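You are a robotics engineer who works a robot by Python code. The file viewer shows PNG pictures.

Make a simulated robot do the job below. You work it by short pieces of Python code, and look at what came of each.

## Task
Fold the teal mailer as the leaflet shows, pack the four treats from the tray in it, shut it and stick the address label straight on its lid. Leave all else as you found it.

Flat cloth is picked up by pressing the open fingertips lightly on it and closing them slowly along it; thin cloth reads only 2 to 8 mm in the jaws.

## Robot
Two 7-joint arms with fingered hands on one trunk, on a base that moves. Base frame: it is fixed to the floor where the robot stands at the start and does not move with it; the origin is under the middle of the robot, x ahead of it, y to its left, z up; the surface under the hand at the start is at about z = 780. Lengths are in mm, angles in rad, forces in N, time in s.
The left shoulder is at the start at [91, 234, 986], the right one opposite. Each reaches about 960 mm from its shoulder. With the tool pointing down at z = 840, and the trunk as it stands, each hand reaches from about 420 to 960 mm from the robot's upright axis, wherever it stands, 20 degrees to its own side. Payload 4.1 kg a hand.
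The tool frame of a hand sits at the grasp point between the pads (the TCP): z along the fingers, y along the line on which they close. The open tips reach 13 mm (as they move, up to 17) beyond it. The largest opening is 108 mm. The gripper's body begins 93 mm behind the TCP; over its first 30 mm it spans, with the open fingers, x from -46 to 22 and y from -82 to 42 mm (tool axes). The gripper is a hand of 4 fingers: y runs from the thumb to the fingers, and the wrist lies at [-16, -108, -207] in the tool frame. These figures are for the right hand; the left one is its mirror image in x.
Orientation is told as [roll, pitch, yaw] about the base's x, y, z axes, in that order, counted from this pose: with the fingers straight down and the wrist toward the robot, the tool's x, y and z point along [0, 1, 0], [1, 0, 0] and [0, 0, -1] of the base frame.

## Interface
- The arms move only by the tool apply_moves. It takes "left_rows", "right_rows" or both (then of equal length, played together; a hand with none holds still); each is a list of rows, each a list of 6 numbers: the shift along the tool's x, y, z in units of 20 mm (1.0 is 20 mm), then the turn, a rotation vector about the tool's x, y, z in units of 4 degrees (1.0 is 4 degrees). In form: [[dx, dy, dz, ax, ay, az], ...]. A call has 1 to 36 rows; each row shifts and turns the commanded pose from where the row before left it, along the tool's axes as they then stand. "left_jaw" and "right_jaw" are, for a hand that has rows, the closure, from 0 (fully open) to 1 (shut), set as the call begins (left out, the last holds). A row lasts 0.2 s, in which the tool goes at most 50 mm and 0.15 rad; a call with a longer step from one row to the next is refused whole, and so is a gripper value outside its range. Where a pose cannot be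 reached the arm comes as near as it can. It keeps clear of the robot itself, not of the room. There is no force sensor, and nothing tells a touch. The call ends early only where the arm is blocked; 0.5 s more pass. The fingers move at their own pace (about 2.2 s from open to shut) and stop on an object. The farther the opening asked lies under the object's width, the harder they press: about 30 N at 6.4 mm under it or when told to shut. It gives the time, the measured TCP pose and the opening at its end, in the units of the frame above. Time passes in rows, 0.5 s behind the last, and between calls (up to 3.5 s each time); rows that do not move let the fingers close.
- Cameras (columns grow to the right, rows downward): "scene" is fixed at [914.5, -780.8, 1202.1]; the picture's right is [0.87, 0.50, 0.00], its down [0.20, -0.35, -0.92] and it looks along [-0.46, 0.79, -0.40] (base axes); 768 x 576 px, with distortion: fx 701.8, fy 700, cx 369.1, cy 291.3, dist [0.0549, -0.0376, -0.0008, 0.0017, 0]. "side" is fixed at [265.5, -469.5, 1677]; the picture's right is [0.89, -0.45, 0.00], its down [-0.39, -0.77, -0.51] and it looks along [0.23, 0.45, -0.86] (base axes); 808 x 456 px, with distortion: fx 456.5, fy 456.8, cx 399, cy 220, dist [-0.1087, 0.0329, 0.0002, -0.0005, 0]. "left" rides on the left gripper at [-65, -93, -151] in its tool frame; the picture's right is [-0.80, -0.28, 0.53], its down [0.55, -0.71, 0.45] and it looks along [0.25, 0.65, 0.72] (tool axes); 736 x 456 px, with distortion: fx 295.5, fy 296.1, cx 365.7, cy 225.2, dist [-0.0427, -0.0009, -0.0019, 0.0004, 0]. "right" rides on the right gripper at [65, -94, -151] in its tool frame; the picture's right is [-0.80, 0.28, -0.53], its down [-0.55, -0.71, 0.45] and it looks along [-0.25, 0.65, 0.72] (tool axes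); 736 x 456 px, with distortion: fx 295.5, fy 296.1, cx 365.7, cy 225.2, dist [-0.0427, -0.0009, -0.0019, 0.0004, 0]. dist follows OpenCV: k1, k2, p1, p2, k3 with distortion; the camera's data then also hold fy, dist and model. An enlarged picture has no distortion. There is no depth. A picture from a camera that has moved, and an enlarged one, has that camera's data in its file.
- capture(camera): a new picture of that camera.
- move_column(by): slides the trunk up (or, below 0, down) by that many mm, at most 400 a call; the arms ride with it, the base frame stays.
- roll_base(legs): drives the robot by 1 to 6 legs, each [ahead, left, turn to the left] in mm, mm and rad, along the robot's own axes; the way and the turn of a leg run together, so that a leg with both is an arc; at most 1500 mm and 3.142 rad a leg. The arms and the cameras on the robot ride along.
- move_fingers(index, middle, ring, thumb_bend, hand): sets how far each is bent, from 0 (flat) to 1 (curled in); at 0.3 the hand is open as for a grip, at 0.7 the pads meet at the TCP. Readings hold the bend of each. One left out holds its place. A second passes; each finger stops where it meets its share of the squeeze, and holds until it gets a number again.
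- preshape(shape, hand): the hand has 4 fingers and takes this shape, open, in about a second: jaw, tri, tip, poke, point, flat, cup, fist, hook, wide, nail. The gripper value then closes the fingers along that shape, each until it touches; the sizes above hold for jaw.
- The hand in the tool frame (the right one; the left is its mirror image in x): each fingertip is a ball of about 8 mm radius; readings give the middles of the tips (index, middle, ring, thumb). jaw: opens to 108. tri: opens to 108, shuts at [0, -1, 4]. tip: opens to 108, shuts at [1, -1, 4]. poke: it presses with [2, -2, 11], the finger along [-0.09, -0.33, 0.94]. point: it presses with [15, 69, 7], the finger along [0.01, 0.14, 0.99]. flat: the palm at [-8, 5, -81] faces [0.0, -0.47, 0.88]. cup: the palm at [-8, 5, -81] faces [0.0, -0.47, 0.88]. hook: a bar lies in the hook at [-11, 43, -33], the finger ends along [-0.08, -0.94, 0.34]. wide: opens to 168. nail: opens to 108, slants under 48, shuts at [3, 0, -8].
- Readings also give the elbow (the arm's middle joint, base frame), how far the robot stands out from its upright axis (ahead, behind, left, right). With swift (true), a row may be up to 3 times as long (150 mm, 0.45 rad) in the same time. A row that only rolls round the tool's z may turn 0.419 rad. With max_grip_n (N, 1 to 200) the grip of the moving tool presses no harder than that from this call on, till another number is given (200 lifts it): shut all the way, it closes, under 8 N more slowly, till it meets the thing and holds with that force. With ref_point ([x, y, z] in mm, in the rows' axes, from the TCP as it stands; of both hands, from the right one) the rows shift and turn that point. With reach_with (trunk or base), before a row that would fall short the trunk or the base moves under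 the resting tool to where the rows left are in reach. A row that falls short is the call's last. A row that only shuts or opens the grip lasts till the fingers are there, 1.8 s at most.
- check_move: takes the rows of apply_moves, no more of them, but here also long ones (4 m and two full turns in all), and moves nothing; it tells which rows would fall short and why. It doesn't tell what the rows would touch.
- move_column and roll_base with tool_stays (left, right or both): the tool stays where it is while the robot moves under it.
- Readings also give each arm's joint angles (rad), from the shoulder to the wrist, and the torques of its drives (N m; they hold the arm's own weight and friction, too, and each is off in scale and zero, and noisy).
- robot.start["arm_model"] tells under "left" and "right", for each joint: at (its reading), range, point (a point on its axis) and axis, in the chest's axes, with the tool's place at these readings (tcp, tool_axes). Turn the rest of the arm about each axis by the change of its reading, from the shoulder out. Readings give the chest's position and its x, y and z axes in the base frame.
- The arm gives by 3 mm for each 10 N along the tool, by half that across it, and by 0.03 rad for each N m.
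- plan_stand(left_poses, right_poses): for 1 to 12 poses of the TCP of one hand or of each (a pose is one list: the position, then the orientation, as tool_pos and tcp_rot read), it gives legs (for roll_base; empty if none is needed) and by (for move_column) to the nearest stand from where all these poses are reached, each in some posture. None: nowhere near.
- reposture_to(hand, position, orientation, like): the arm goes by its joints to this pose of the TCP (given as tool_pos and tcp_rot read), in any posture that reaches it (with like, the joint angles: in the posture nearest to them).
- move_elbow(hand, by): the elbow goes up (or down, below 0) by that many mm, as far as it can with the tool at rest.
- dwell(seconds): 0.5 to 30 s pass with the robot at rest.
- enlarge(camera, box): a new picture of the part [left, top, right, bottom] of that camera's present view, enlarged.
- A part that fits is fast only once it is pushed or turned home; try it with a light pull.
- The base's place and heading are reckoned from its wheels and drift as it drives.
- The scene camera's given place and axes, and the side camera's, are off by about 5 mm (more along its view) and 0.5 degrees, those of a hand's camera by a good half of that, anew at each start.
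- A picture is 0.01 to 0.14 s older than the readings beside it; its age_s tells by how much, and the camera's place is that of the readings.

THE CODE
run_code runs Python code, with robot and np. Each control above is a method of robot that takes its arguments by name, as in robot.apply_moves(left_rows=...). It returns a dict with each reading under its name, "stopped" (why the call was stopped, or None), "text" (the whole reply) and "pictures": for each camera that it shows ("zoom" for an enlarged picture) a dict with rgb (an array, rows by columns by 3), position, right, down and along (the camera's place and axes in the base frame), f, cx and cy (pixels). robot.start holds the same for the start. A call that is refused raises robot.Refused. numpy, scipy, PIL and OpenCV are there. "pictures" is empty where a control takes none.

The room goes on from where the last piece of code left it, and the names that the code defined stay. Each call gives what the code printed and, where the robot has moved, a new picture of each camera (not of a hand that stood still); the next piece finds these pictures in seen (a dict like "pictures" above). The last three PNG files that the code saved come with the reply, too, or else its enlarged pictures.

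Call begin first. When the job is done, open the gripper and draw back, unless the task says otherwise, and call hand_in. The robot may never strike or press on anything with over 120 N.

Request:
begin()

```text
The code runs in /workdir/runs/start0.
clock: 0.0
left_tool_pos: [642.4, 203.9, 1035.3]
left_tcp_rot: [0.001, 0.001, -0.002]
left_grip_width: 107.6
left_shape: jaw
left_bend: [0.3, 0.3, 0.3, 0.3]
left_fingertips: [[-9.5, 60.9, 4.0], [9.5, 62.0, 4.2], [27.9, 61.9, 0.4], [7.3, -60.3, 2.7]]
left_joint angles: [1.417, 0.991, -0.63, 1.958, 1.241, -1.873, 1.091]
left_joint torques: [20.97, 6.79, 7.62, -1.27, -1.26, 0.36, 0.02]
left_elbow: [396.9, 458.8, 1032.7]
right_tool_pos: [514.7, -335.5, 1037.1]
right_tcp_rot: [0.0, 0.001, 0.002]
right_grip_width: 107.9
right_shape: jaw
right_bend: [0.3, 0.3, 0.3, 0.3]
right_fingertips: [[8.7, 60.9, 3.7], [-9.5, 61.5, 3.7], [-28.2, 61.6, 0.3], [-6.2, -61.4, 1.2]]
right_joint angles: [1.201, 1.463, -0.346, 1.857, -1.637, 1.768, -2.484]
right_joint torques: [14.02, 6.37, 6.72, -2.83, 0.36, -0.67, 0.06]
right_elbow: [255.1, -577.2, 1056.3]
trunk travel left (down, up): [-475.0, 465.0]
robot x, y, heading: [-2.3, 2.3, 0.002]
stands out: [724.0, 289.0, 539.0, 654.0]
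chest position: [3.3, -0.5, 968.0]
chest axes: [[1.0, 0.0, -0.0039], [0.0, 1.0, 0.0007], [0.0039, -0.0007, 1.0]]
at 0 s; pictures: scene, right, left, side
```

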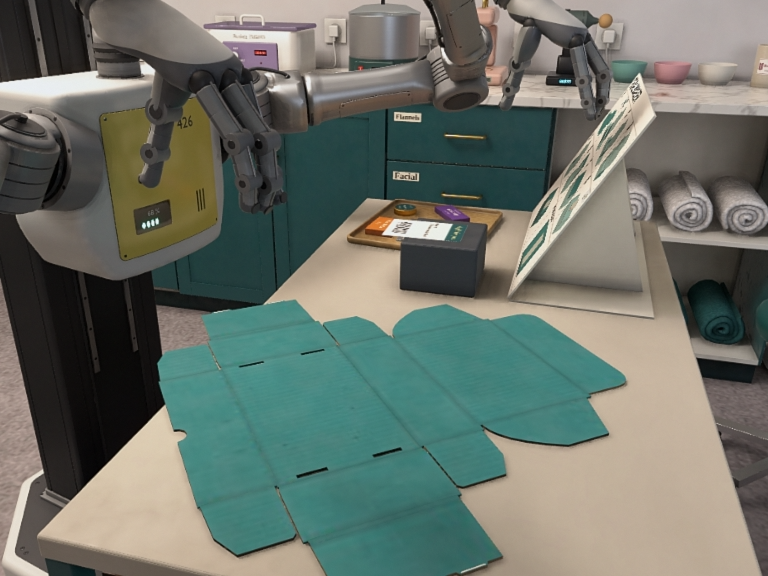

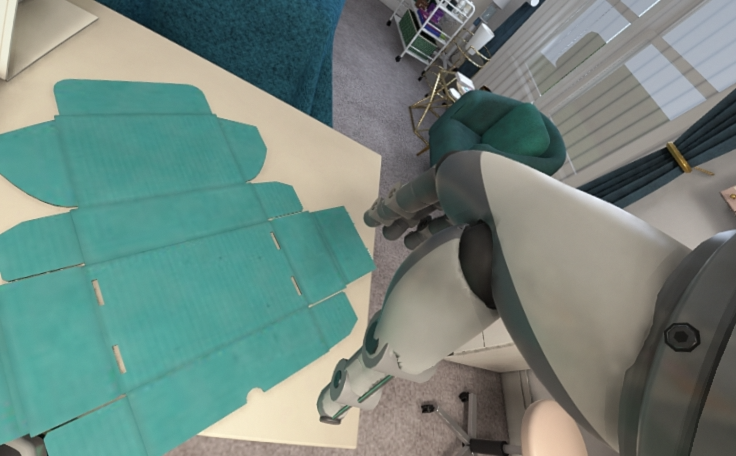

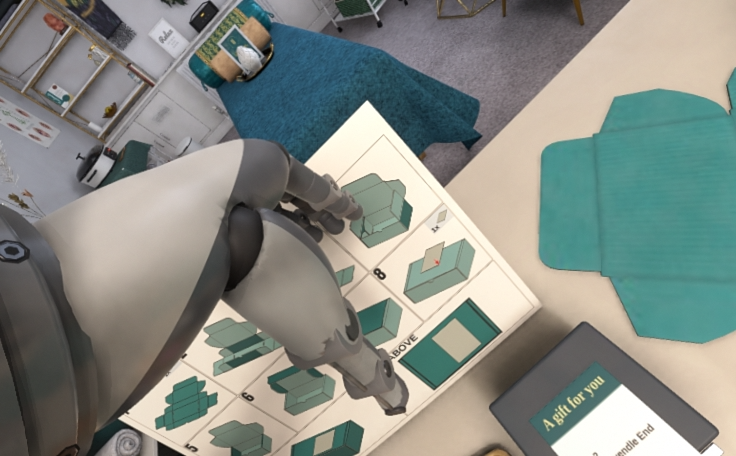

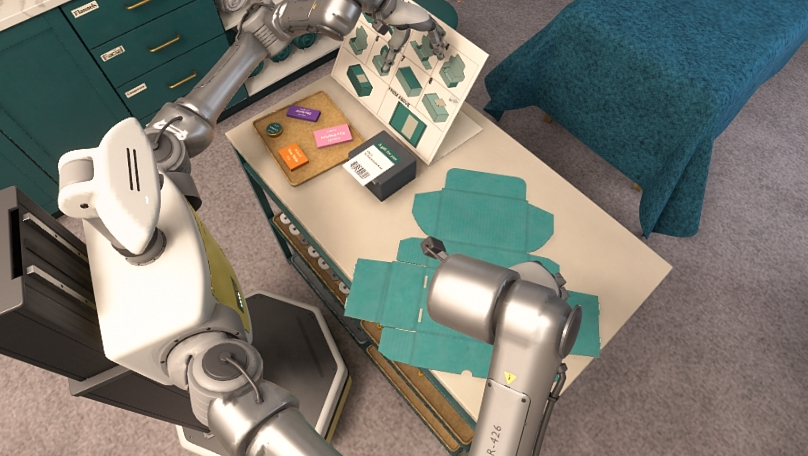

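```python
import json
print({k:(v if k not in('pictures',) else list(v.keys())) for k,v in robot.start.items()})
for c,p in robot.start['pictures'].items():
    print(c,{k:v for k,v in p.items() if k!='rgb'})
r=robot.enlarge(camera='side',box=[320,0,500,170])
r=robot.enlarge(camera='side',box=[230,80,430,210])
```

```text
{'stopped': None, 'text': 'clock: 0.0\nleft_tool_pos: [642.4, 203.9, 1035.3]\nleft_tcp_rot: [0.001, 0.001, -0.002]\nleft_grip_width: 107.6\nleft_shape: jaw\nleft_bend: [0.3, 0.3, 0.3, 0.3]\nleft_fingertips: [[-9.5, 60.9, 4.0], [9.5, 62.0, 4.2], [27.9, 61.9, 0.4], [7.3, -60.3, 2.7]]\nleft_joint angles: [1.417, 0.991, -0.63, 1.958, 1.241, -1.873, 1.091]\nleft_joint torques: [20.97, 6.79, 7.62, -1.27, -1.26, 0.36, 0.02]\nleft_elbow: [396.9, 458.8, 1032.7]\nright_tool_pos: [514.7, -335.5, 1037.1]\nright_tcp_rot: [0.0, 0.001, 0.002]\nright_grip_width: 107.9\nright_shape: jaw\nright_bend: [0.3, 0.3, 0.3, 0.3]\nright_fingertips: [[8.7, 60.9, 3.7], [-9.5, 61.5, 3.7], [-28.2, 61.6, 0.3], [-6.2, -61.4, 1.2]]\nright_joint angles: [1.201, 1.463, -0.346, 1.857, -1.637, 1.768, -2.484]\nright_joint torques: [14.02, 6.37, 6.72, -2.83, 0.36, -0.67, 0.06]\nright_elbow: [255.1, -577.2, 1056.3]\ntrunk travel left (down, up): [-475.0, 465.0]\nrobot x, y, heading: [-2.3, 2.3, 0.002]\nstands out: [724.0, 289.0, 539.0, 654.0]\nchest position: [3.3, -0.5, 968.0]\nchest axes: [[1.0, 0.0, -0.0039], [0.0, 1.0, 0.0007], [0.0039, -0.0007, 1.0]]', 'clock': 0.0, 'left_tool_pos': [642.4, 203.9, 1035.3], 'left_tcp_rot': [0.001, 0.001, -0.002], 'left_grip_width': 107.6, 'left_shape': 'jaw', 'left_bend': [0.3, 0.3, 0.3, 0.3], 'left_fingertips': [[-9.5, 60.9, 4.0], [9.5, 62.0, 4.2], [27.9, 61.9, 0.4], [7.3, -60.3, 2.7]], 'left_joint angles': [1.417, 0.991, -0.63, 1.958, 1.241, -1.873, 1.091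], 'left_joint torques': [20.97, 6.79, 7.62, -1.27, -1.26, 0.36, 0.02], 'left_elbow': [396.9, 458.8, 1032.7], 'right_tool_pos': [514.7, -335.5, 1037.1], 'right_tcp_rot': [0.0, 0.001, 0.002], 'right_grip_width': 107.9, 'right_shape': 'jaw', 'right_bend': [0.3, 0.3, 0.3, 0.3], 'right_fingertips': [[8.7, 60.9, 3.7], [-9.5, 61.5, 3.7], [-28.2, 61.6, 0.3], [-6.2, -61.4, 1.2]], 'right_joint angles': [1.201, 1.463, -0.346, 1.857, -1.637, 1.768, -2.484], 'right_joint torques': [14.02, 6.37, 6.72, -2.83, 0.36, -0.67, 0.06], 'right_elbow': [255.1, -577.2, 1056.3], 'trunk travel left (down, up)': [-475.0, 465.0], 'robot x, y, heading': [-2.3, 2.3, 0.002], 'stands out': [724.0, 289.0, 539.0, 654.0], 'chest position': [3.3, -0.5, 968.0], 'chest axes': [[1.0, 0.0, -0.0039], [0.0, 1.0, 0.0007], [0.0039, -0.0007, 1.0]], 'pictures': ['scene', 'right', 'left', 'side'], 'arm_model': {'left': {'at': [1.41668, 0.99152, -0.62954, 1.95774, 1.24023, -1.87187, 1.09118], 'range': [[-1.15192, 2.96706], [-0.40143, 2.56563], [-2.56563, 2.56563], [0.03491, 2.51327], [-2.86234, 2.86234], [-2.00713, 2.00713], [-3.00197, 3.00197]], 'point': [[66.2, 166.3, 0.4], [87.7, 234.5, 18.1], [175.1, 308.5, 27.0], [394.5, 460.6, 66.1], [440.5, 382.2, 128.5], [524.5, 222.1, 276.8], [557.9, 222.1, 233.1]], 'axis': [[0.0011, -0.9555, -0.2949], [0.1498, -0.2914, 0.9448], [-0.7609, -0.6442, -0.078], [0.4221, -0.4001, -0.8135], [-0.1692, 0.8468, -0.5043], [-0.7054, -0.4614, -0.5381], [-0.6072, 0.0016, 0.7946]], 'slides': [False, False, False, False, False, False, False], 'tcp': [634.1, 205.6, 70.6], 'tool_axes': [[0.0011, 1.0, -0.0012], [1.0, -0.0011, 0.0067], [0.0067, -0.0012, -1.0]]}, 'right': {'at': [1.20026, 1.46224, -0.3454, 1.85633, -1.6366, 1.76784, -2.48448], 'range': [[-1.15192, 2.96706], [-0.40143, 2.56563], [-2.56563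, 2.56563], [0.03491, 2.51327], [-2.86234, 2.86234], [-2.00713, 2.00713], [-3.00197, 3.00197]], 'point': [[66.2, -165.0, 0.7], [86.5, -234.5, 14.1], [128.9, -340.1, 29.6], [247.8, -575.2, 87.9], [317.2, -536.5, 164.4], [397.4, -350.4, 280.8], [430.8, -350.4, 237.1]], 'axis': [[-0.0012, -0.9551, 0.2962], [-0.3587, -0.2761, -0.8917], [0.3698, -0.9191, 0.1358], [-0.685, -0.171, 0.7082], [0.4981, 0.5995, 0.6265], [-0.4855, 0.7915, -0.3713], [0.6071, -0.0004, -0.7946]], 'slides': [False, False, False, False, False, False, False], 'tcp': [507.0, -334.3, 74.5], 'tool_axes': [[-0.0001, 1.0, -0.0006], [1.0, 0.0001, 0.0066], [0.0066, -0.0006, -1.0]]}}}
scene {'position': array([ 914.5, -780.8, 1202.1]), 'right': array([0.8675, 0.4974, 0.    ]), 'down': array([ 0.1995, -0.3479, -0.916 ]), 'along': array([-0.4557,  0.7947, -0.4011]), 'f': 701.8, 'cx': 369.1, 'cy': 291.3, 'fy': 700.0, 'dist': array([ 0.0549, -0.0376, -0.0008,  0.0017,  0.    ]), 'model': 'radial', 'age_s': 0.092}
right {'position': array([ 421.5, -270.2, 1188.5]), 'right': array([ 0.2843, -0.7992,  0.5296]), 'down': array([-0.7065, -0.5482, -0.4478]), 'along': array([ 0.6482, -0.2469, -0.7204]), 'f': 295.5, 'cx': 365.7, 'cy': 225.2, 'fy': 296.1, 'dist': array([-0.0427, -0.0009, -0.0019,  0.0004,  0.    ]), 'model': 'radial', 'age_s': 0.102}
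left {'position': array([ 549.2,  138.5, 1184.8]), 'right': array([-0.2847, -0.7971, -0.5325]), 'down': array([-0.706 ,  0.5502, -0.4461]), 'along': array([ 0.6485,  0.2489, -0.7194]), 'f': 295.5, 'cx': 365.7, 'cy': 225.2, 'fy': 296.1, 'dist': array([-0.0427, -0.0009, -0.0019,  0.0004,  0.    ]), 'model': 'radial', 'age_s': 0.097}
side {'position': array([ 265.5, -469.5, 1677. ]), 'right': array([ 0.8912, -0.4537,  0.    ]), 'down': array([-0.3913, -0.7686, -0.5062]), 'along': array([ 0.2296,  0.4511, -0.8624]), 'f': 456.5, 'cx': 399.0, 'cy': 220.0, 'fy': 456.8, 'dist': array([-0.1087,  0.0329,  0.0002, -0.0005,  0.    ]), 'model': 'radial', 'age_s': 0.083}
at 0 s; pictures: 002_zoom.png, 003_zoom.png
```

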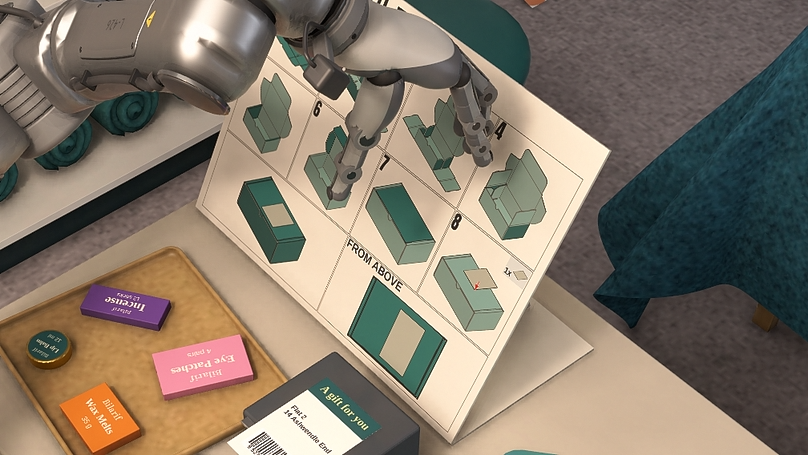

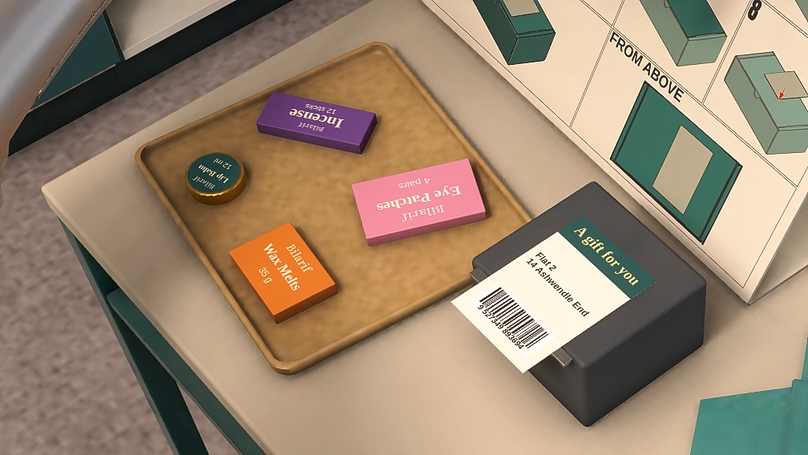

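```python
import time, cv2
from PIL import Image
from scipy.spatial.transform import Rotation as Rot
R0=np.array([[0,1,0],[1,0,0],[0,0,-1]],float).T
def rpy2R(r): return Rot.from_euler('xyz',r).as_matrix()@R0
def R2rpy(R): return Rot.from_matrix(R@R0.T).as_euler('xyz')
S={'last':robot.start}
def upd(r):
    S['last']=r
    if r.get('stopped'): print('STOPPED:',r['stopped'])
    return r
def pose(h):
    r=S['last']; return np.array(r[h+'_tool_pos'],float), rpy2R(r[h+'_tcp_rot'])
def Kd(p):
    K=np.array([[p['f'],0,p['cx']],[0,p.get('fy',p['f']),p['cy']],[0,0,1.]])
    d=np.array(p.get('dist',np.zeros(5)),float) if p.get('dist') is not None else np.zeros(5)
    return K,d
def Rcam(p):
    M=np.array([p['right'],p['down'],p['along']],float).T
    u,s,vt=np.linalg.svd(M); return u@vt
def ray(p,uv):
    K,d=Kd(p)
    n=cv2.undistortPointsIter(np.array([[uv]],float),K,d,None,None,(cv2.TERM_CRITERIA_COUNT|cv2.TERM_CRITERIA_EPS,50,1e-9))[0,0]
    v=Rcam(p)@np.array([n[0],n[1],1.]); return np.array(p['position'],float), v/np.linalg.norm(v)
def onz(p,uv,z):
    o,v=ray(p,uv); return o+v*(z-o[2])/v[2]
def proj(p,X):
    K,d=Kd(p); X=np.atleast_2d(np.array(X,float))
    Xc=(X-np.array(p['position']))@Rcam(p)
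    uv,_=cv2.projectPoints(Xc,np.zeros(3),np.zeros(3),K,d); return uv[:,0]
def tri(*obs):
    A=np.zeros((3,3));b=np.zeros(3);rs=[]
    for p,uv in obs:
        o,v=ray(p,uv);M=np.eye(3)-np.outer(v,v);A+=M;b+=M@o;rs.append((o,M))
    X=np.linalg.solve(A,b); return X,[float(np.linalg.norm(M@(X-o))) for o,M in rs]
def ortho(p,z,x0,x1,y0,y1,s=1.0,grid=50,name=None):
    # top view: image up = +x, image left = +y
    W=int((y1-y0)*s);H=int((x1-x0)*s)
    yy,xx=np.meshgrid(y1-(np.arange(W)+.5)/s,x1-(np.arange(H)+.5)/s)
    X=np.stack([xx,yy,np.full_like(xx,z)],-1).reshape(-1,3)
    Xc=(X-np.array(p['position']))@Rcam(p)
    K,d=Kd(p); xn=Xc[:,0]/Xc[:,2]; yn=Xc[:,1]/Xc[:,2]; r2=xn*xn+yn*yn
    k=1+d[0]*r2+d[1]*r2*r2+d[4]*r2**3
    u=K[0,0]*(xn*k+2*d[2]*xn*yn+d[3]*(r2+2*xn*xn))+K[0,2]; v=K[1,1]*(yn*k+d[2]*(r2+2*yn*yn)+2*d[3]*xn*yn)+K[1,2]
    bad=(Xc[:,2]<1)|(r2>3.5); u[bad]=-10; v[bad]=-10
    im=cv2.remap(np.ascontiguousarray(p['rgb']),u.reshape(H,W).astype('f4'),v.reshape(H,W).astype('f4'),cv2.INTER_CUBIC)
    if grid:
        ov=im.copy()
        for x in np.arange(np.ceil(x0/grid)*grid,x1,grid):
            r=int((x1-x)*s); cv2.line(ov,(0,r),(W,r),(255,255,0),1)
        for y in np.arange(np.ceil(y0/grid)*grid,y1,grid):
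            c=int((y1-y)*s); cv2.line(ov,(c,0),(c,H),(255,255,0),1)
        im=cv2.addWeighted(ov,.3,im,.7,0)
        for x in np.arange(np.ceil(x0/grid)*grid,x1,grid):
            cv2.putText(im,str(int(x)),(2,int((x1-x)*s)-2),0,.4,(255,0,0),1)
        for y in np.arange(np.ceil(y0/grid)*grid,y1,grid):
            cv2.putText(im,str(int(y)),(int((y1-y)*s)+2,12),0,.4,(255,0,0),1)
    if name: Image.fromarray(im).save(name)
    return im
P=robot.start['pictures']
ortho(P['side'],780,200,950,-650,550,0.9,name='o1.png')
ortho(P['scene'],780,200,950,-650,550,0.9,name='o2.png')
ortho(P['right'],780,200,950,-650,550,0.9,name='o3.png')
```

```text
at 0 s; pictures: o1.png, o2.png, o3.png
```

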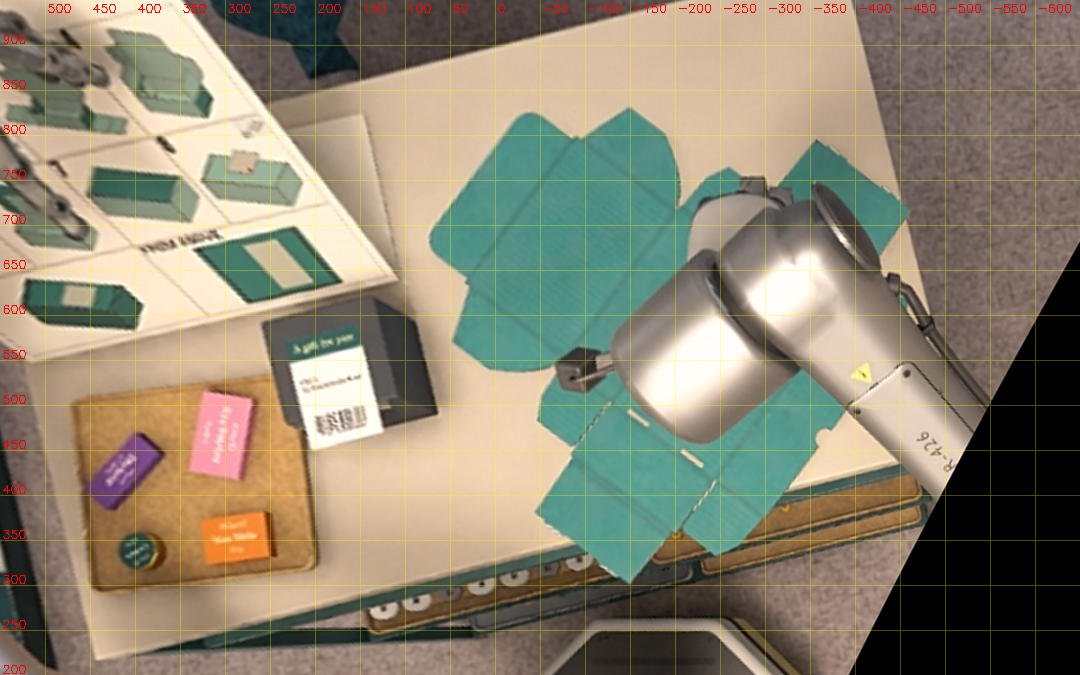

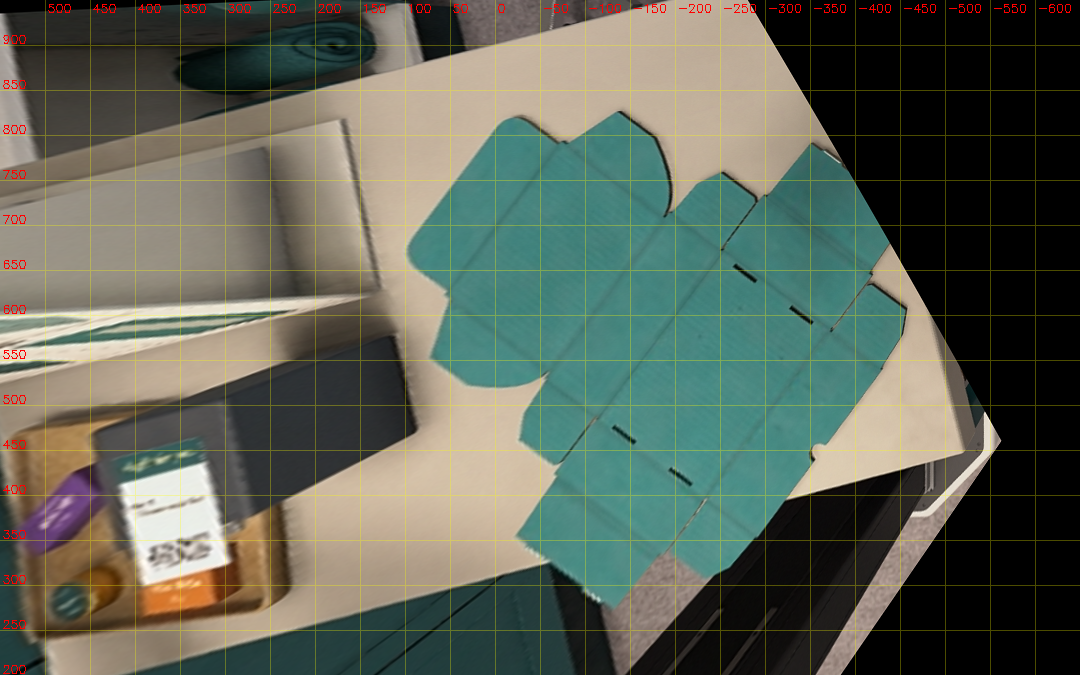

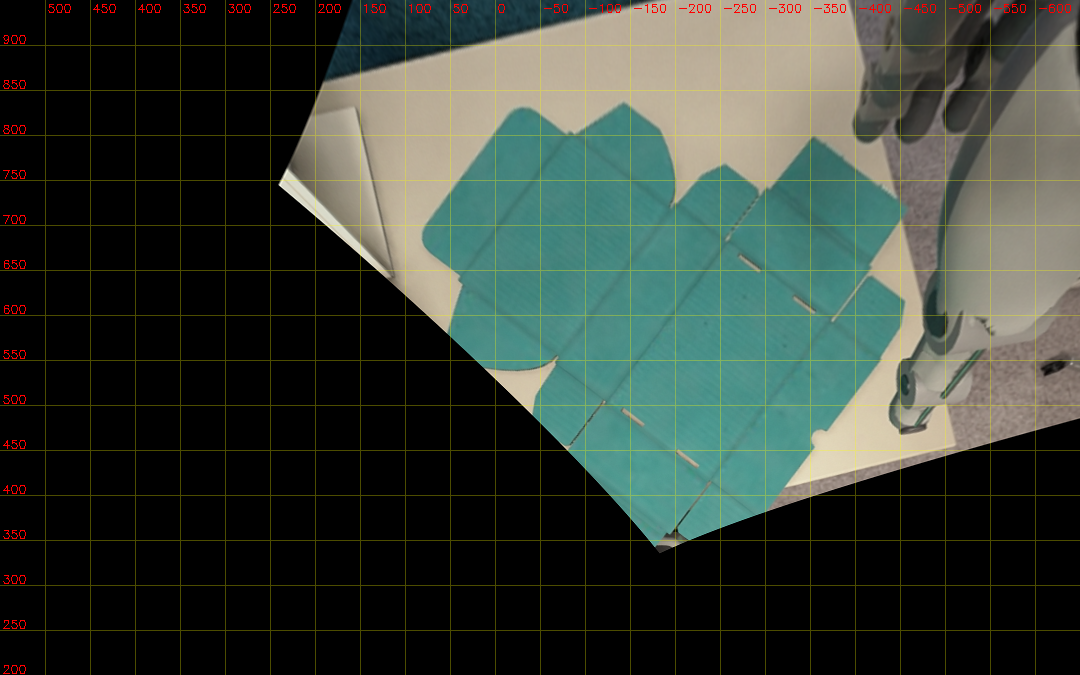

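```python
from scipy.spatial.transform import Slerp
CMD={}
def sync(h=None):
    for k in (['left','right'] if h is None else [h]): CMD[k]=pose(k)
sync()
def rows_from(start,poses):
    p,R=start; rows=[]
    for q,Q in poses:
        d=R.T@(q-p)/20; a=Rot.from_matrix(R.T@Q).as_rotvec()/np.radians(4)
        rows.append([float(x) for x in np.r_[d,a]]); p,R=q,Q
    return rows
def interp(a,b,n):
    (p,R),(q,Q)=a,b; rv=Rot.from_matrix(R.T@Q).as_rotvec()
    return [(p+(q-p)*t, R@Rot.from_rotvec(rv*t).as_matrix()) for t in np.arange(1,n+1)/n]
def nsteps(a,b,v,w):
    return max(1,int(np.ceil(max(np.linalg.norm(b[0]-a[0])/v, np.linalg.norm(Rot.from_matrix(a[1].T@b[1]).as_rotvec())/w)-1e-9)))
def fix(h,wps,start=None):
    cur=start or CMD[h]; out=[]
    for w in wps:
        p,R=w
        cur=(cur[0] if p is None else np.array(p,float), cur[1] if R is None else np.array(R,float)); out.append(cur)
    return out
def build(L=None,Rr=None,v=30,w=0.12):
    hs={h:fix(h,x) for h,x in (('left',L),('right',Rr)) if x}
    m=max(len(x) for x in hs.values())
    for h in hs: hs[h]=hs[h]+[hs[h][-1]]*(m-len(hs[h]))
    cur={h:CMD[h] for h in hs}; seq={h:[] for h in hs}
    for i in range(m):
        n=max(nsteps(cur[h],hs[h][i],v,w) for h in hs)
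        for h in hs: seq[h]+=interp(cur[h],hs[h][i],n); cur[h]=hs[h][i]
    return seq
def status(hs=('left','right')):
    r=S['last']
    for h in hs:
        p,R=pose(h); e=p-CMD[h][0]; ea=Rot.from_matrix(R@CMD[h][1].T).as_rotvec()
        print(h,'pos',np.round(p,1),'rpy',np.round(r[h+'_tcp_rot'],3),'err',np.round(e,1),np.round(ea,3),'w',r[h+'_grip_width'],'q',np.round(r[h+'_joint angles'],2),'elb',np.round(r[h+'_elbow']))
def go(L=None,Rr=None,v=30,w=0.12,lj=None,rj=None,quiet=False,**kw):
    seq=build(L,Rr,v,w); n=len(next(iter(seq.values())))
    for i in range(0,n,36):
        a=dict(kw)
        for h in seq: a[h+'_rows']=rows_from(CMD[h],seq[h][i:i+36])
        if i==0:
            if lj is not None: a['left_jaw']=lj
            if rj is not None: a['right_jaw']=rj
        r=upd(robot.apply_moves(**a))
        for h in seq: CMD[h]=seq[h][min(i+36,n)-1]
        if r['stopped']:
            status(list(seq)); print(r['text'][:600])
            for h in seq: sync(h)
            return False
    if not quiet: status(list(seq))
    return True
def chk(L=None,Rr=None):
    hs={h:fix(h,x) for h,x in (('left',L),('right',Rr)) if x}
    r=robot.check_move(**{h+'_rows':rows_from(CMD[h],hs[h]) for h in hs})
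    return r
r=chk(L=[([430,250,1100],rpy2R([0,0,0]))]); print(r)
```

```text
{'stopped': None, 'text': 'every row is in reach\nleft fingertips at the last pose, as now bent (base frame): [[489.0, 242.0, 1095.0], [490.0, 261.0, 1095.0], [490.0, 279.0, 1099.0], [367.0, 258.0, 1097.0]]', 'every row is in reach': '', 'left fingertips at the last pose, as now bent (base frame)': [[489.0, 242.0, 1095.0], [490.0, 261.0, 1095.0], [490.0, 279.0, 1099.0], [367.0, 258.0, 1097.0]], 'pictures': {}}
at 0 s; pictures: scene, side
```

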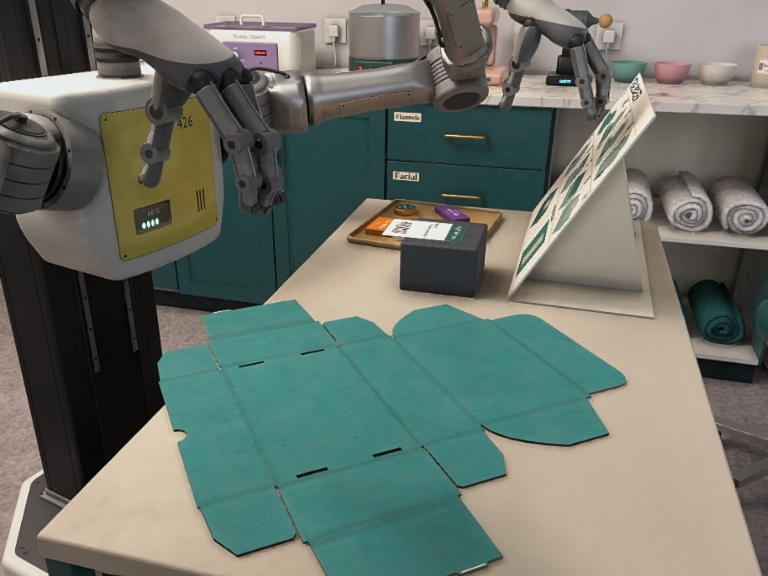

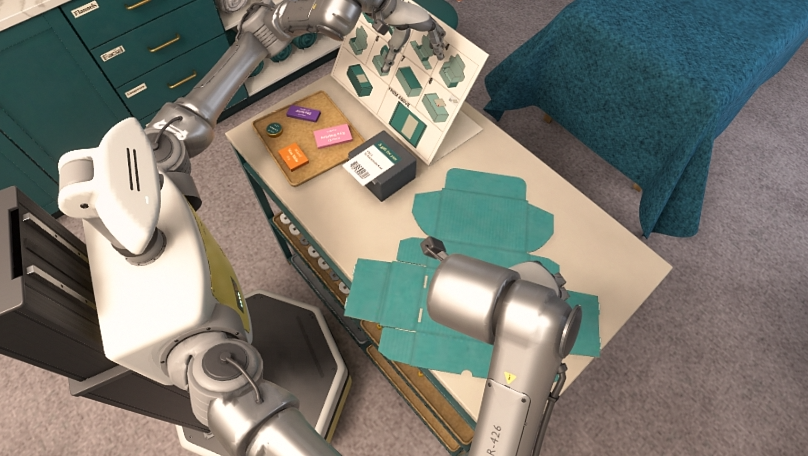

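```python
go(L=[([560,250,1080],None),([470,380,1050],rpy2R([0,-0.2,0.45]))])
r=robot.enlarge(camera='side',box=[325,0,495,170])
```

```text
left pos [ 469.5  381.8 1048.7] rpy [-0.004 -0.198  0.451] err [-0.5  1.8 -1.3] [-0.004  0.     0.   ] w 107.6 q [ 1.37  1.82 -0.65  2.5   1.46 -1.68  1.48] elb [ 138.  594. 1112.]
at 3 s; pictures: scene, left, side, 007_zoom.png
```

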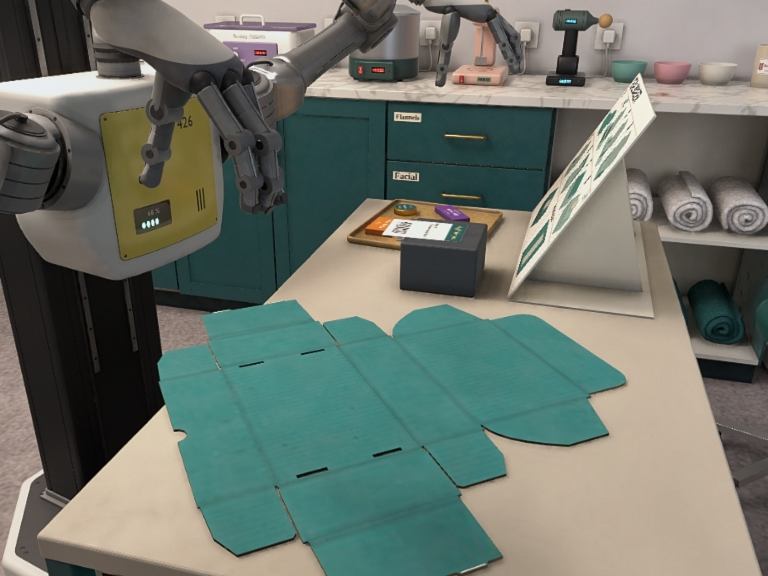

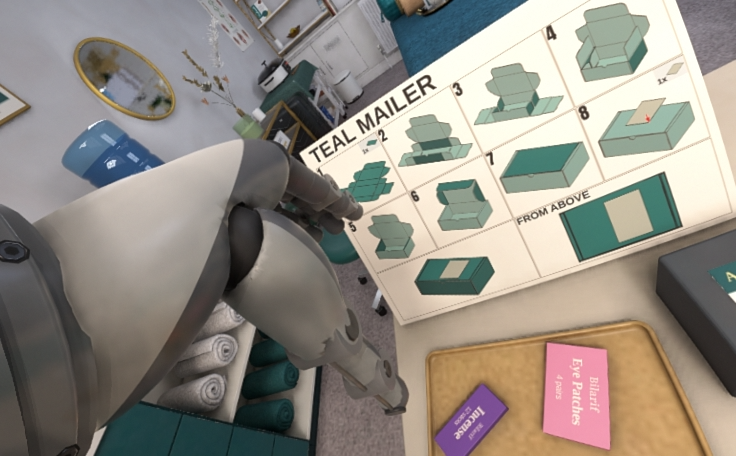

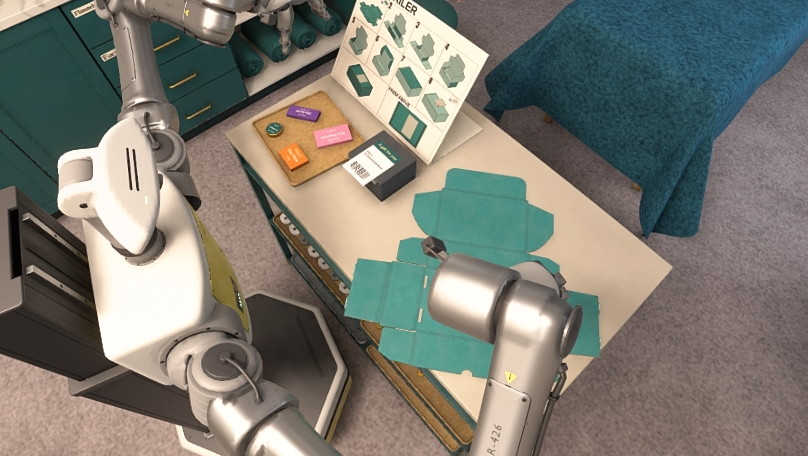

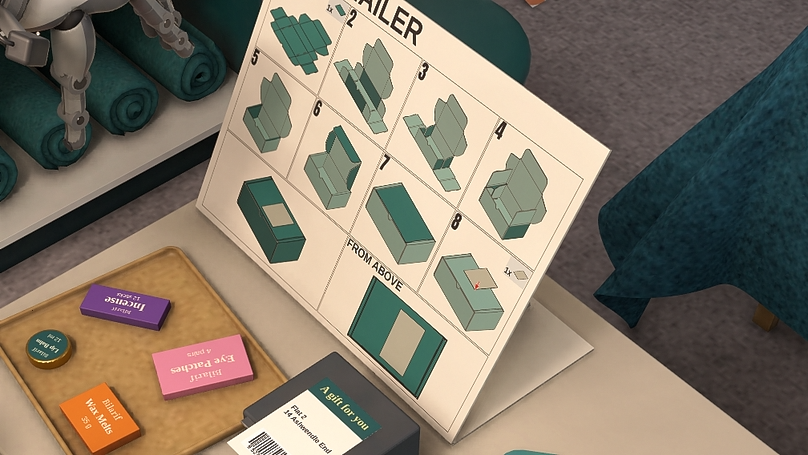

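```python
r=robot.enlarge(camera='left',box=[385,55,575,175])
r=robot.enlarge(camera='left',box=[530,0,730,170])
r=robot.enlarge(camera='left',box=[355,135,600,285])
```

```text
at 3 s; pictures: 009_zoom.png, 010_zoom.png, 011_zoom.png
```

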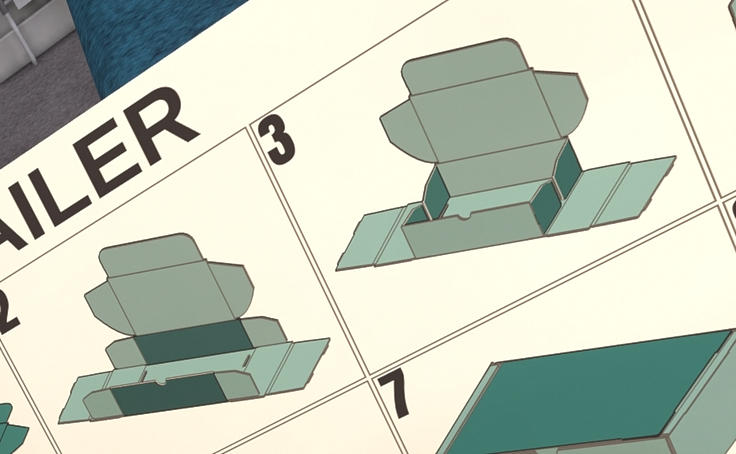

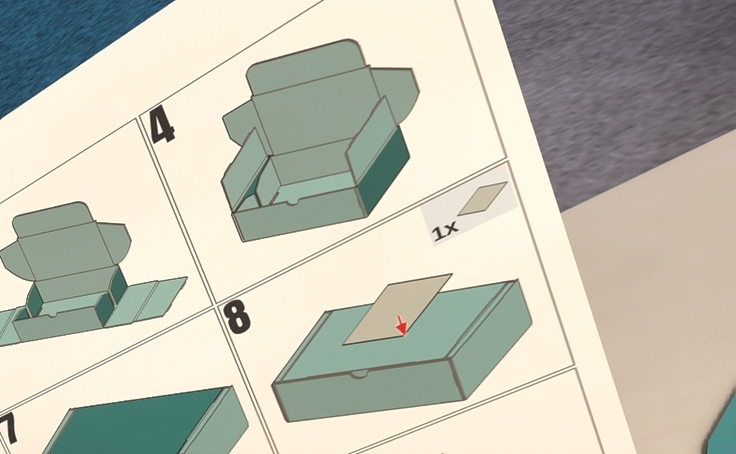

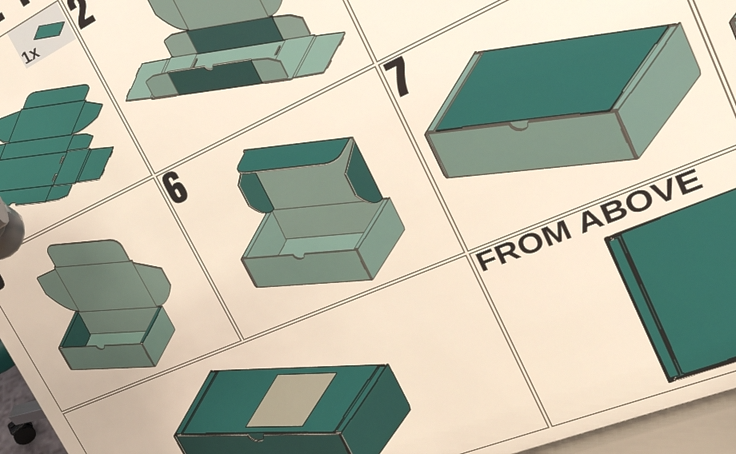

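```python
r=robot.enlarge(camera='left',box=[530,155,720,275])
r=robot.enlarge(camera='left',box=[350,190,470,270])
r=robot.enlarge(camera='left',box=[405,235,520,310])
```

```text
at 3 s; pictures: 012_zoom.png, 013_zoom.png, 014_zoom.png
```

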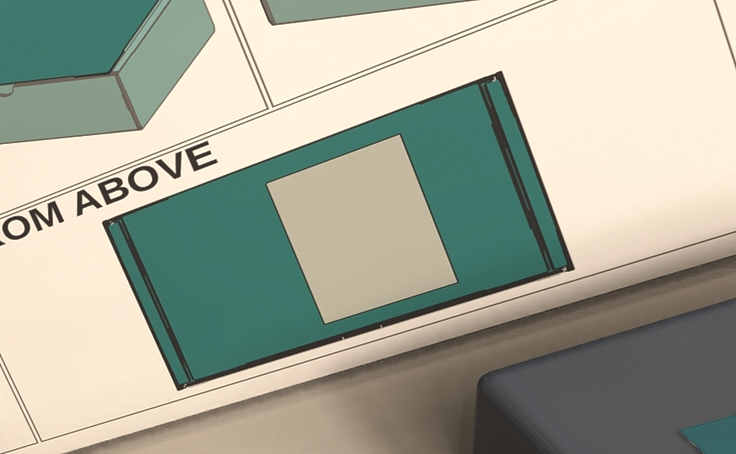

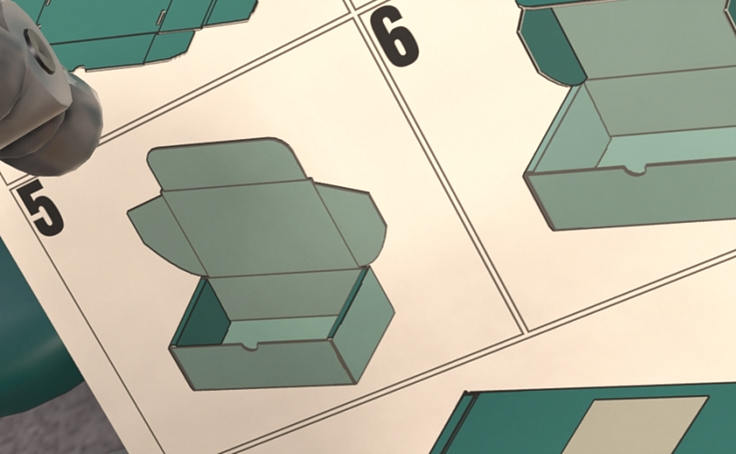

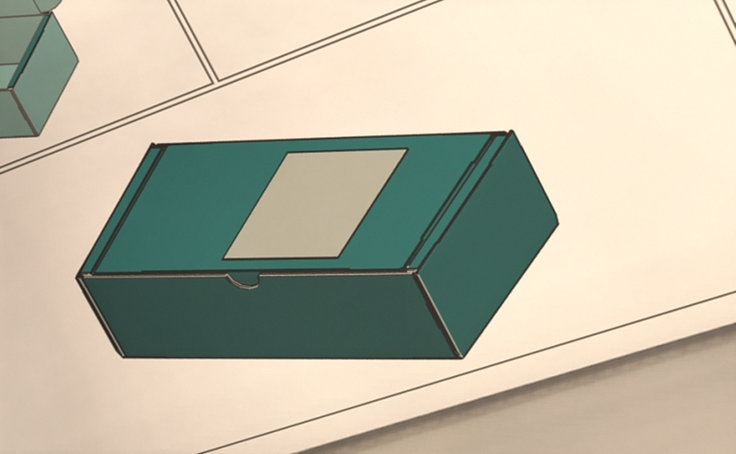

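```python
go(Rr=[([450,-480,1080],rpy2R([0,0,0.2]))])
Z1=robot.enlarge(camera='side',box=[335,160,615,385])['pictures']['zoom']
print({k:v for k,v in Z1.items() if k!='rgb'})
```

```text
right pos [ 454.1 -466.1 1077.4] rpy [ 0.005 -0.004  0.178] err [ 4.1 13.9 -2.6] [ 0.006 -0.003 -0.022] w 108.0 q [ 0.76  1.48  0.32  1.64 -1.59  1.96 -3.01] elb [ 202. -601. 1004.]
{'position': array([ 265.5, -469.5, 1677. ]), 'right': array([ 0.8912, -0.4537,  0.    ]), 'down': array([-0.3913, -0.7686, -0.5062]), 'along': array([ 0.2296,  0.4511, -0.8624]), 'f': 892.6, 'cx': 248.0, 'cy': 120.3, 'age_s': 0.094}
at 5 s; pictures: scene, right, side, 016_zoom.png
```

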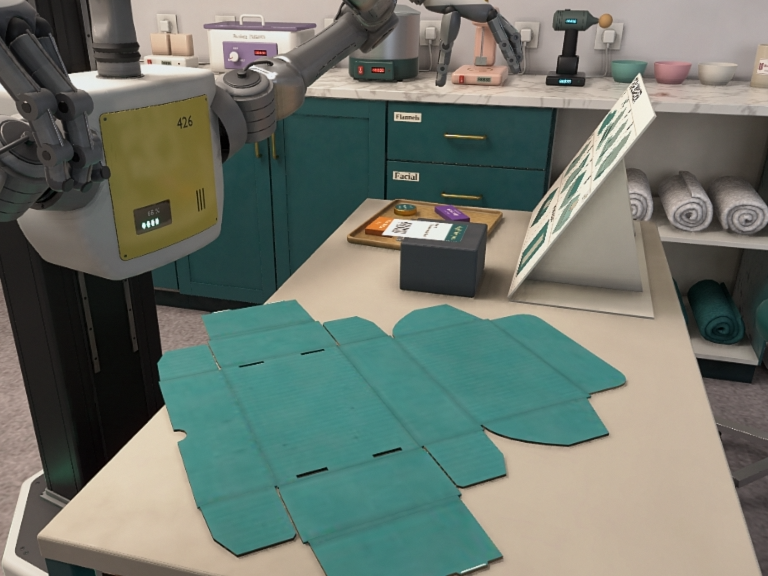

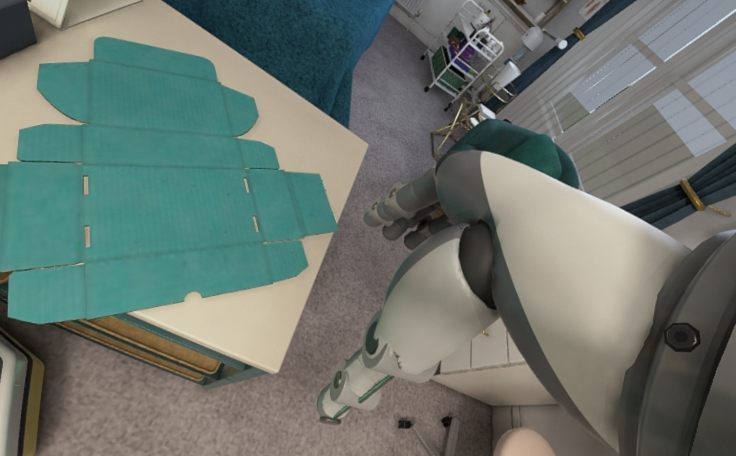

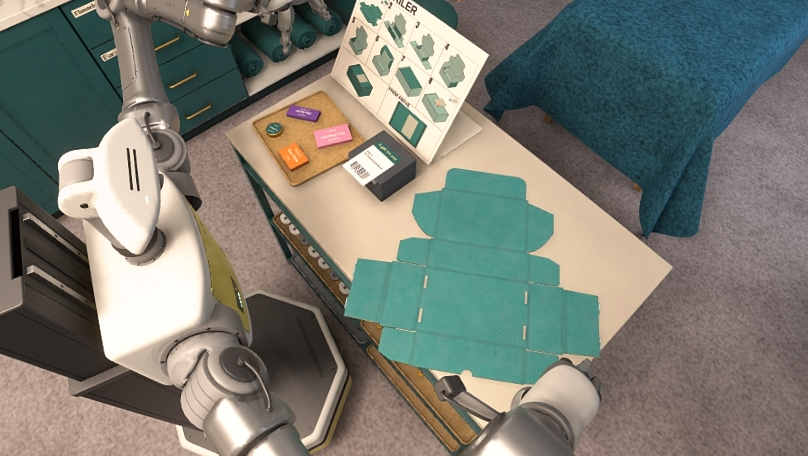

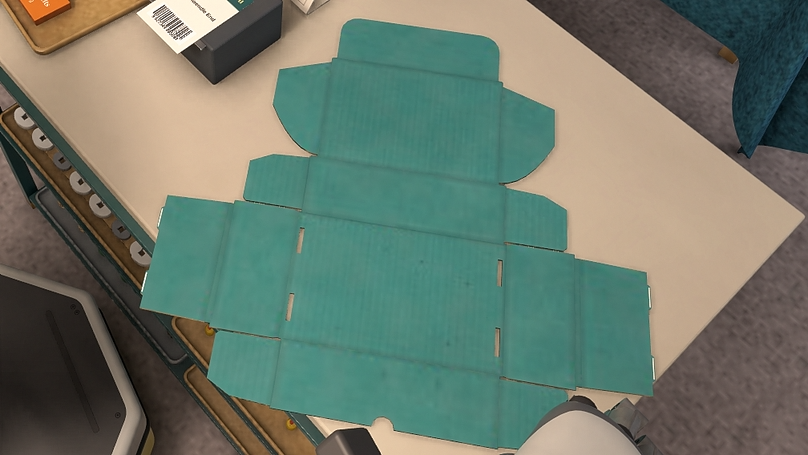

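```python
print(S['last']['text'])
P1=dict(seen)
# slots: side zoom / scene / right
sl_side=[(301,240),(290,307),(500,273),(498,342)]
sl_scene=[(313,351),(251,364),(387,452),(312,472)]
sl_right=[(86,186),(87,236),(246,185),(255,225)]
for a,b,c in zip(sl_side,sl_scene,sl_right):
    print(tri((Z1,a),(P1['scene'],b),(P1['right'],c)), tri((Z1,a),(P1['scene'],b))[0], tri((P1['scene'],b),(P1['right'],c))[0])
def orthoF(p,O,ang,z,u0,u1,v0,v1,s=2.0,grid=20,name=None,lab=1):
    # frame: u axis at angle ang (image right), v axis = ang+90 (image up)
    W=int((u1-u0)*s);H=int((v1-v0)*s)
    uu,vv=np.meshgrid(u0+(np.arange(W)+.5)/s,v1-(np.arange(H)+.5)/s)
    c,sn=np.cos(ang),np.sin(ang)
    X=np.stack([O[0]+uu*c-vv*sn,O[1]+uu*sn+vv*c,np.full_like(uu,z)],-1).reshape(-1,3)
    Xc=(X-np.array(p['position']))@Rcam(p)
    K,d=Kd(p); xn=Xc[:,0]/Xc[:,2]; yn=Xc[:,1]/Xc[:,2]; r2=xn*xn+yn*yn
    k=1+d[0]*r2+d[1]*r2*r2+d[4]*r2**3
    u=K[0,0]*(xn*k+2*d[2]*xn*yn+d[3]*(r2+2*xn*xn))+K[0,2]; v=K[1,1]*(yn*k+d[2]*(r2+2*yn*yn)+2*d[3]*xn*yn)+K[1,2]
    bad=(Xc[:,2]<1)|(r2>3.5); u[bad]=-10; v[bad]=-10
    im=cv2.remap(np.ascontiguousarray(p['rgb']),u.reshape(H,W).astype('f4'),v.reshape(H,W).astype('f4'),cv2.INTER_CUBIC)
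    if grid:
        ov=im.copy()
        for x in np.arange(np.ceil(v0/grid)*grid,v1,grid):
            r=int((v1-x)*s); cv2.line(ov,(0,r),(W,r),(255,255,0),1)
        for y in np.arange(np.ceil(u0/grid)*grid,u1,grid):
            c_=int((y-u0)*s); cv2.line(ov,(c_,0),(c_,H),(255,255,0),1)
        im=cv2.addWeighted(ov,.22,im,.78,0)
        for x in np.arange(np.ceil(v0/grid)*grid,v1,grid)[::lab]:
            cv2.putText(im,str(int(x)),(2,int((v1-x)*s)+4),0,.4,(255,0,0),1)
        for y in np.arange(np.ceil(u0/grid)*grid,u1,grid)[::lab]:
            cv2.putText(im,str(int(y)),(int((y-u0)*s)-10,12),0,.4,(255,0,0),1)
    if name: Image.fromarray(im).save(name)
    return im
pts=np.array([onz(Z1,a,788) for a in sl_side]); O=pts.mean(0); d=(pts[2]+pts[3]-pts[0]-pts[1]); ang=np.arctan2(d[1],d[0]); print(O,np.degrees(ang),np.linalg.norm(d)/2)
orthoF(Z1,O,ang,788,-280,280,-160,360,2.0,name='o1.png')
```

```text
clock: 4.5
left_tool_pos: [468.5, 381.1, 1049.6]
left_tcp_rot: [-0.004, -0.2, 0.451]
left_grip_width: 107.6
left_shape: jaw
left_bend: [0.3, 0.3, 0.3, 0.3]
left_fingertips: [[-9.5, 60.9, 4.0], [9.5, 62.0, 4.2], [27.9, 61.9, 0.4], [7.3, -60.3, 2.7]]
left_joint angles: [1.37, 1.815, -0.649, 2.496, 1.459, -1.684, 1.48]
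left_joint torques: [9.34, 4.3, 6.3, -5.23, -1.48, 0.19, -0.01]
left_elbow: [137.5, 590.9, 1111.2]
right_tool_pos: [454.1, -466.1, 1077.4]
right_tcp_rot: [0.005, -0.004, 0.178]
right_grip_width: 108.0
right_shape: jaw
right_bend: [0.3, 0.3, 0.3, 0.3]
right_fingertips: [[8.7, 60.9, 3.7], [-9.5, 61.5, 3.7], [-28.2, 61.6, 0.3], [-6.2, -61.4, 1.2]]
right_joint angles: [0.763, 1.477, 0.318, 1.639, -1.592, 1.962, -3.009]
right_joint torques: [10.71, 12.11, 4.47, -0.95, 0.51, -0.75, -0.03]
right_elbow: [201.8, -601.1, 1004.1]
right hand out of reach, approached as far as the arm can: row 6 (row 6: joint 7 at its end (1 is at the shoulder); short by 15.0 mm and 0.017 rad)
right joints allow a turn about the tool's z of: [0.873, 0.0]
trunk travel left (down, up): [-475.0, 465.0]
robot x, y, heading: [-2.2, 2.3, 0.002]
stands out: [540.0, 289.0, 667.0, 671.0]
chest position: [1.8, -0.9, 968.4]
chest axes: [[1.0, -0.0002, -0.002], [0.0002, 1.0, 0.0001], [0.002, -0.0001, 1.0]]
(array([ 481.99493187, -164.2084382 ,  794.16942517]), [1.9087826282336233, 0.5895883469567517, 2.1773983877996392]) [ 483.45221565 -165.30380768  795.48905282] [ 480.68017468 -162.59330594  792.80228838]
(array([ 436.79380359, -223.63296118,  794.25928607]), [1.7725533961531807, 1.6183328516645, 2.2037654771889987]) [ 437.70125178 -225.24362512  794.64648064] [ 435.43610669 -222.19118942  792.92172156]
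(array([ 651.95389273, -288.07314917,  788.50112186]), [2.527552146859926, 0.17012544952692457, 2.5299962628707626]) [ 652.79468493 -290.36678887  790.15173597] [ 651.08392865 -285.9628843   787.23681298]
(array([ 606.30425587, -348.30023113,  787.885289  ]), [3.1411550700409534, 0.604485040018331, 2.910604219920295]) [ 607.82630932 -350.5153526   790.4573311 ] [ 604.49883684 -346.53090255  786.22505277]
[ 546.95361894 -256.24899188  788.        ] -37.00934472770629 211.4814730742545
at 5 s; pictures: o1.png
```

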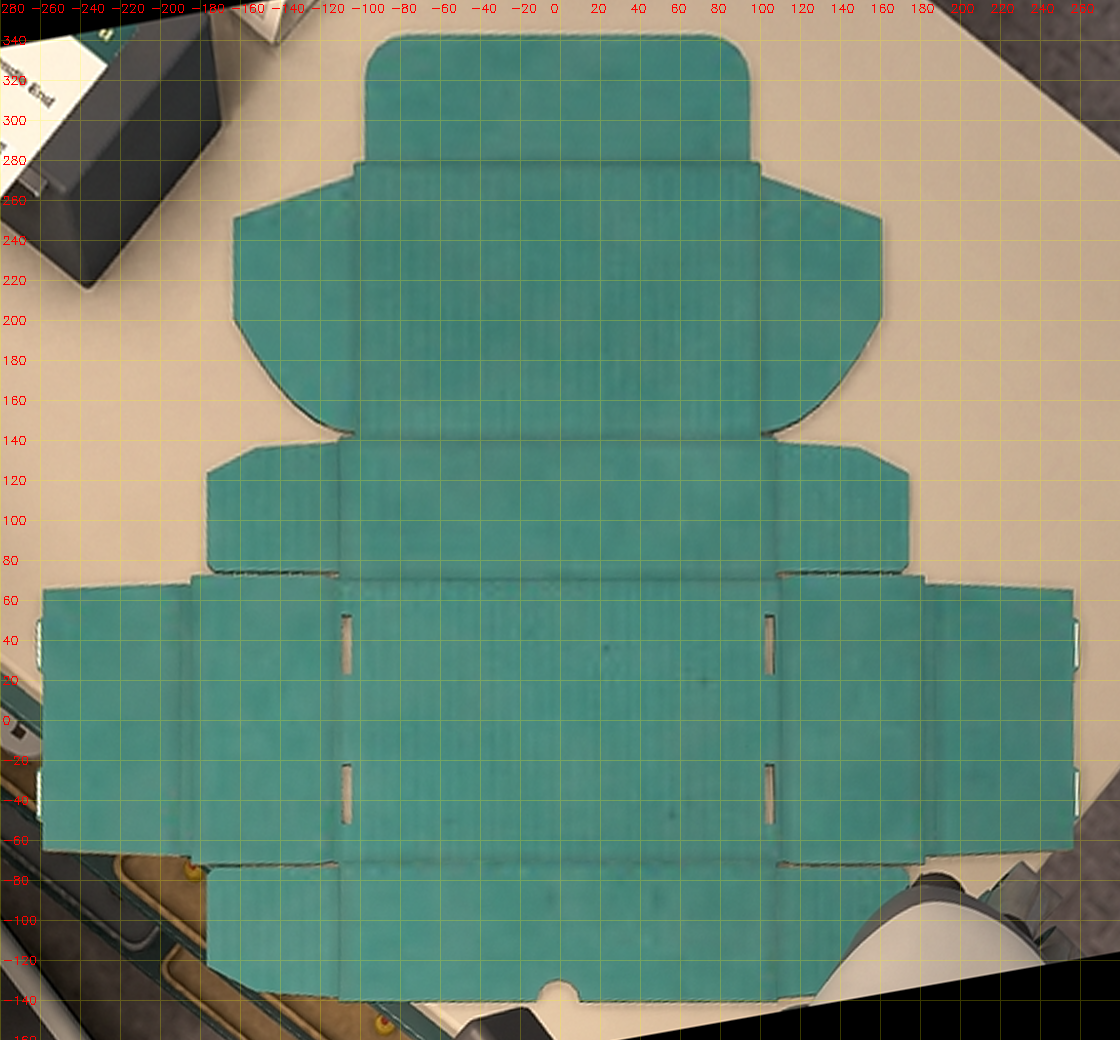

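```python
r=robot.enlarge(camera='scene',box=[400,390,640,570])
r=robot.enlarge(camera='scene',box=[160,410,380,575])
r=robot.enlarge(camera='scene',box=[480,290,650,420])
```

```text
at 5 s; pictures: 018_zoom.png, 019_zoom.png, 020_zoom.png
```

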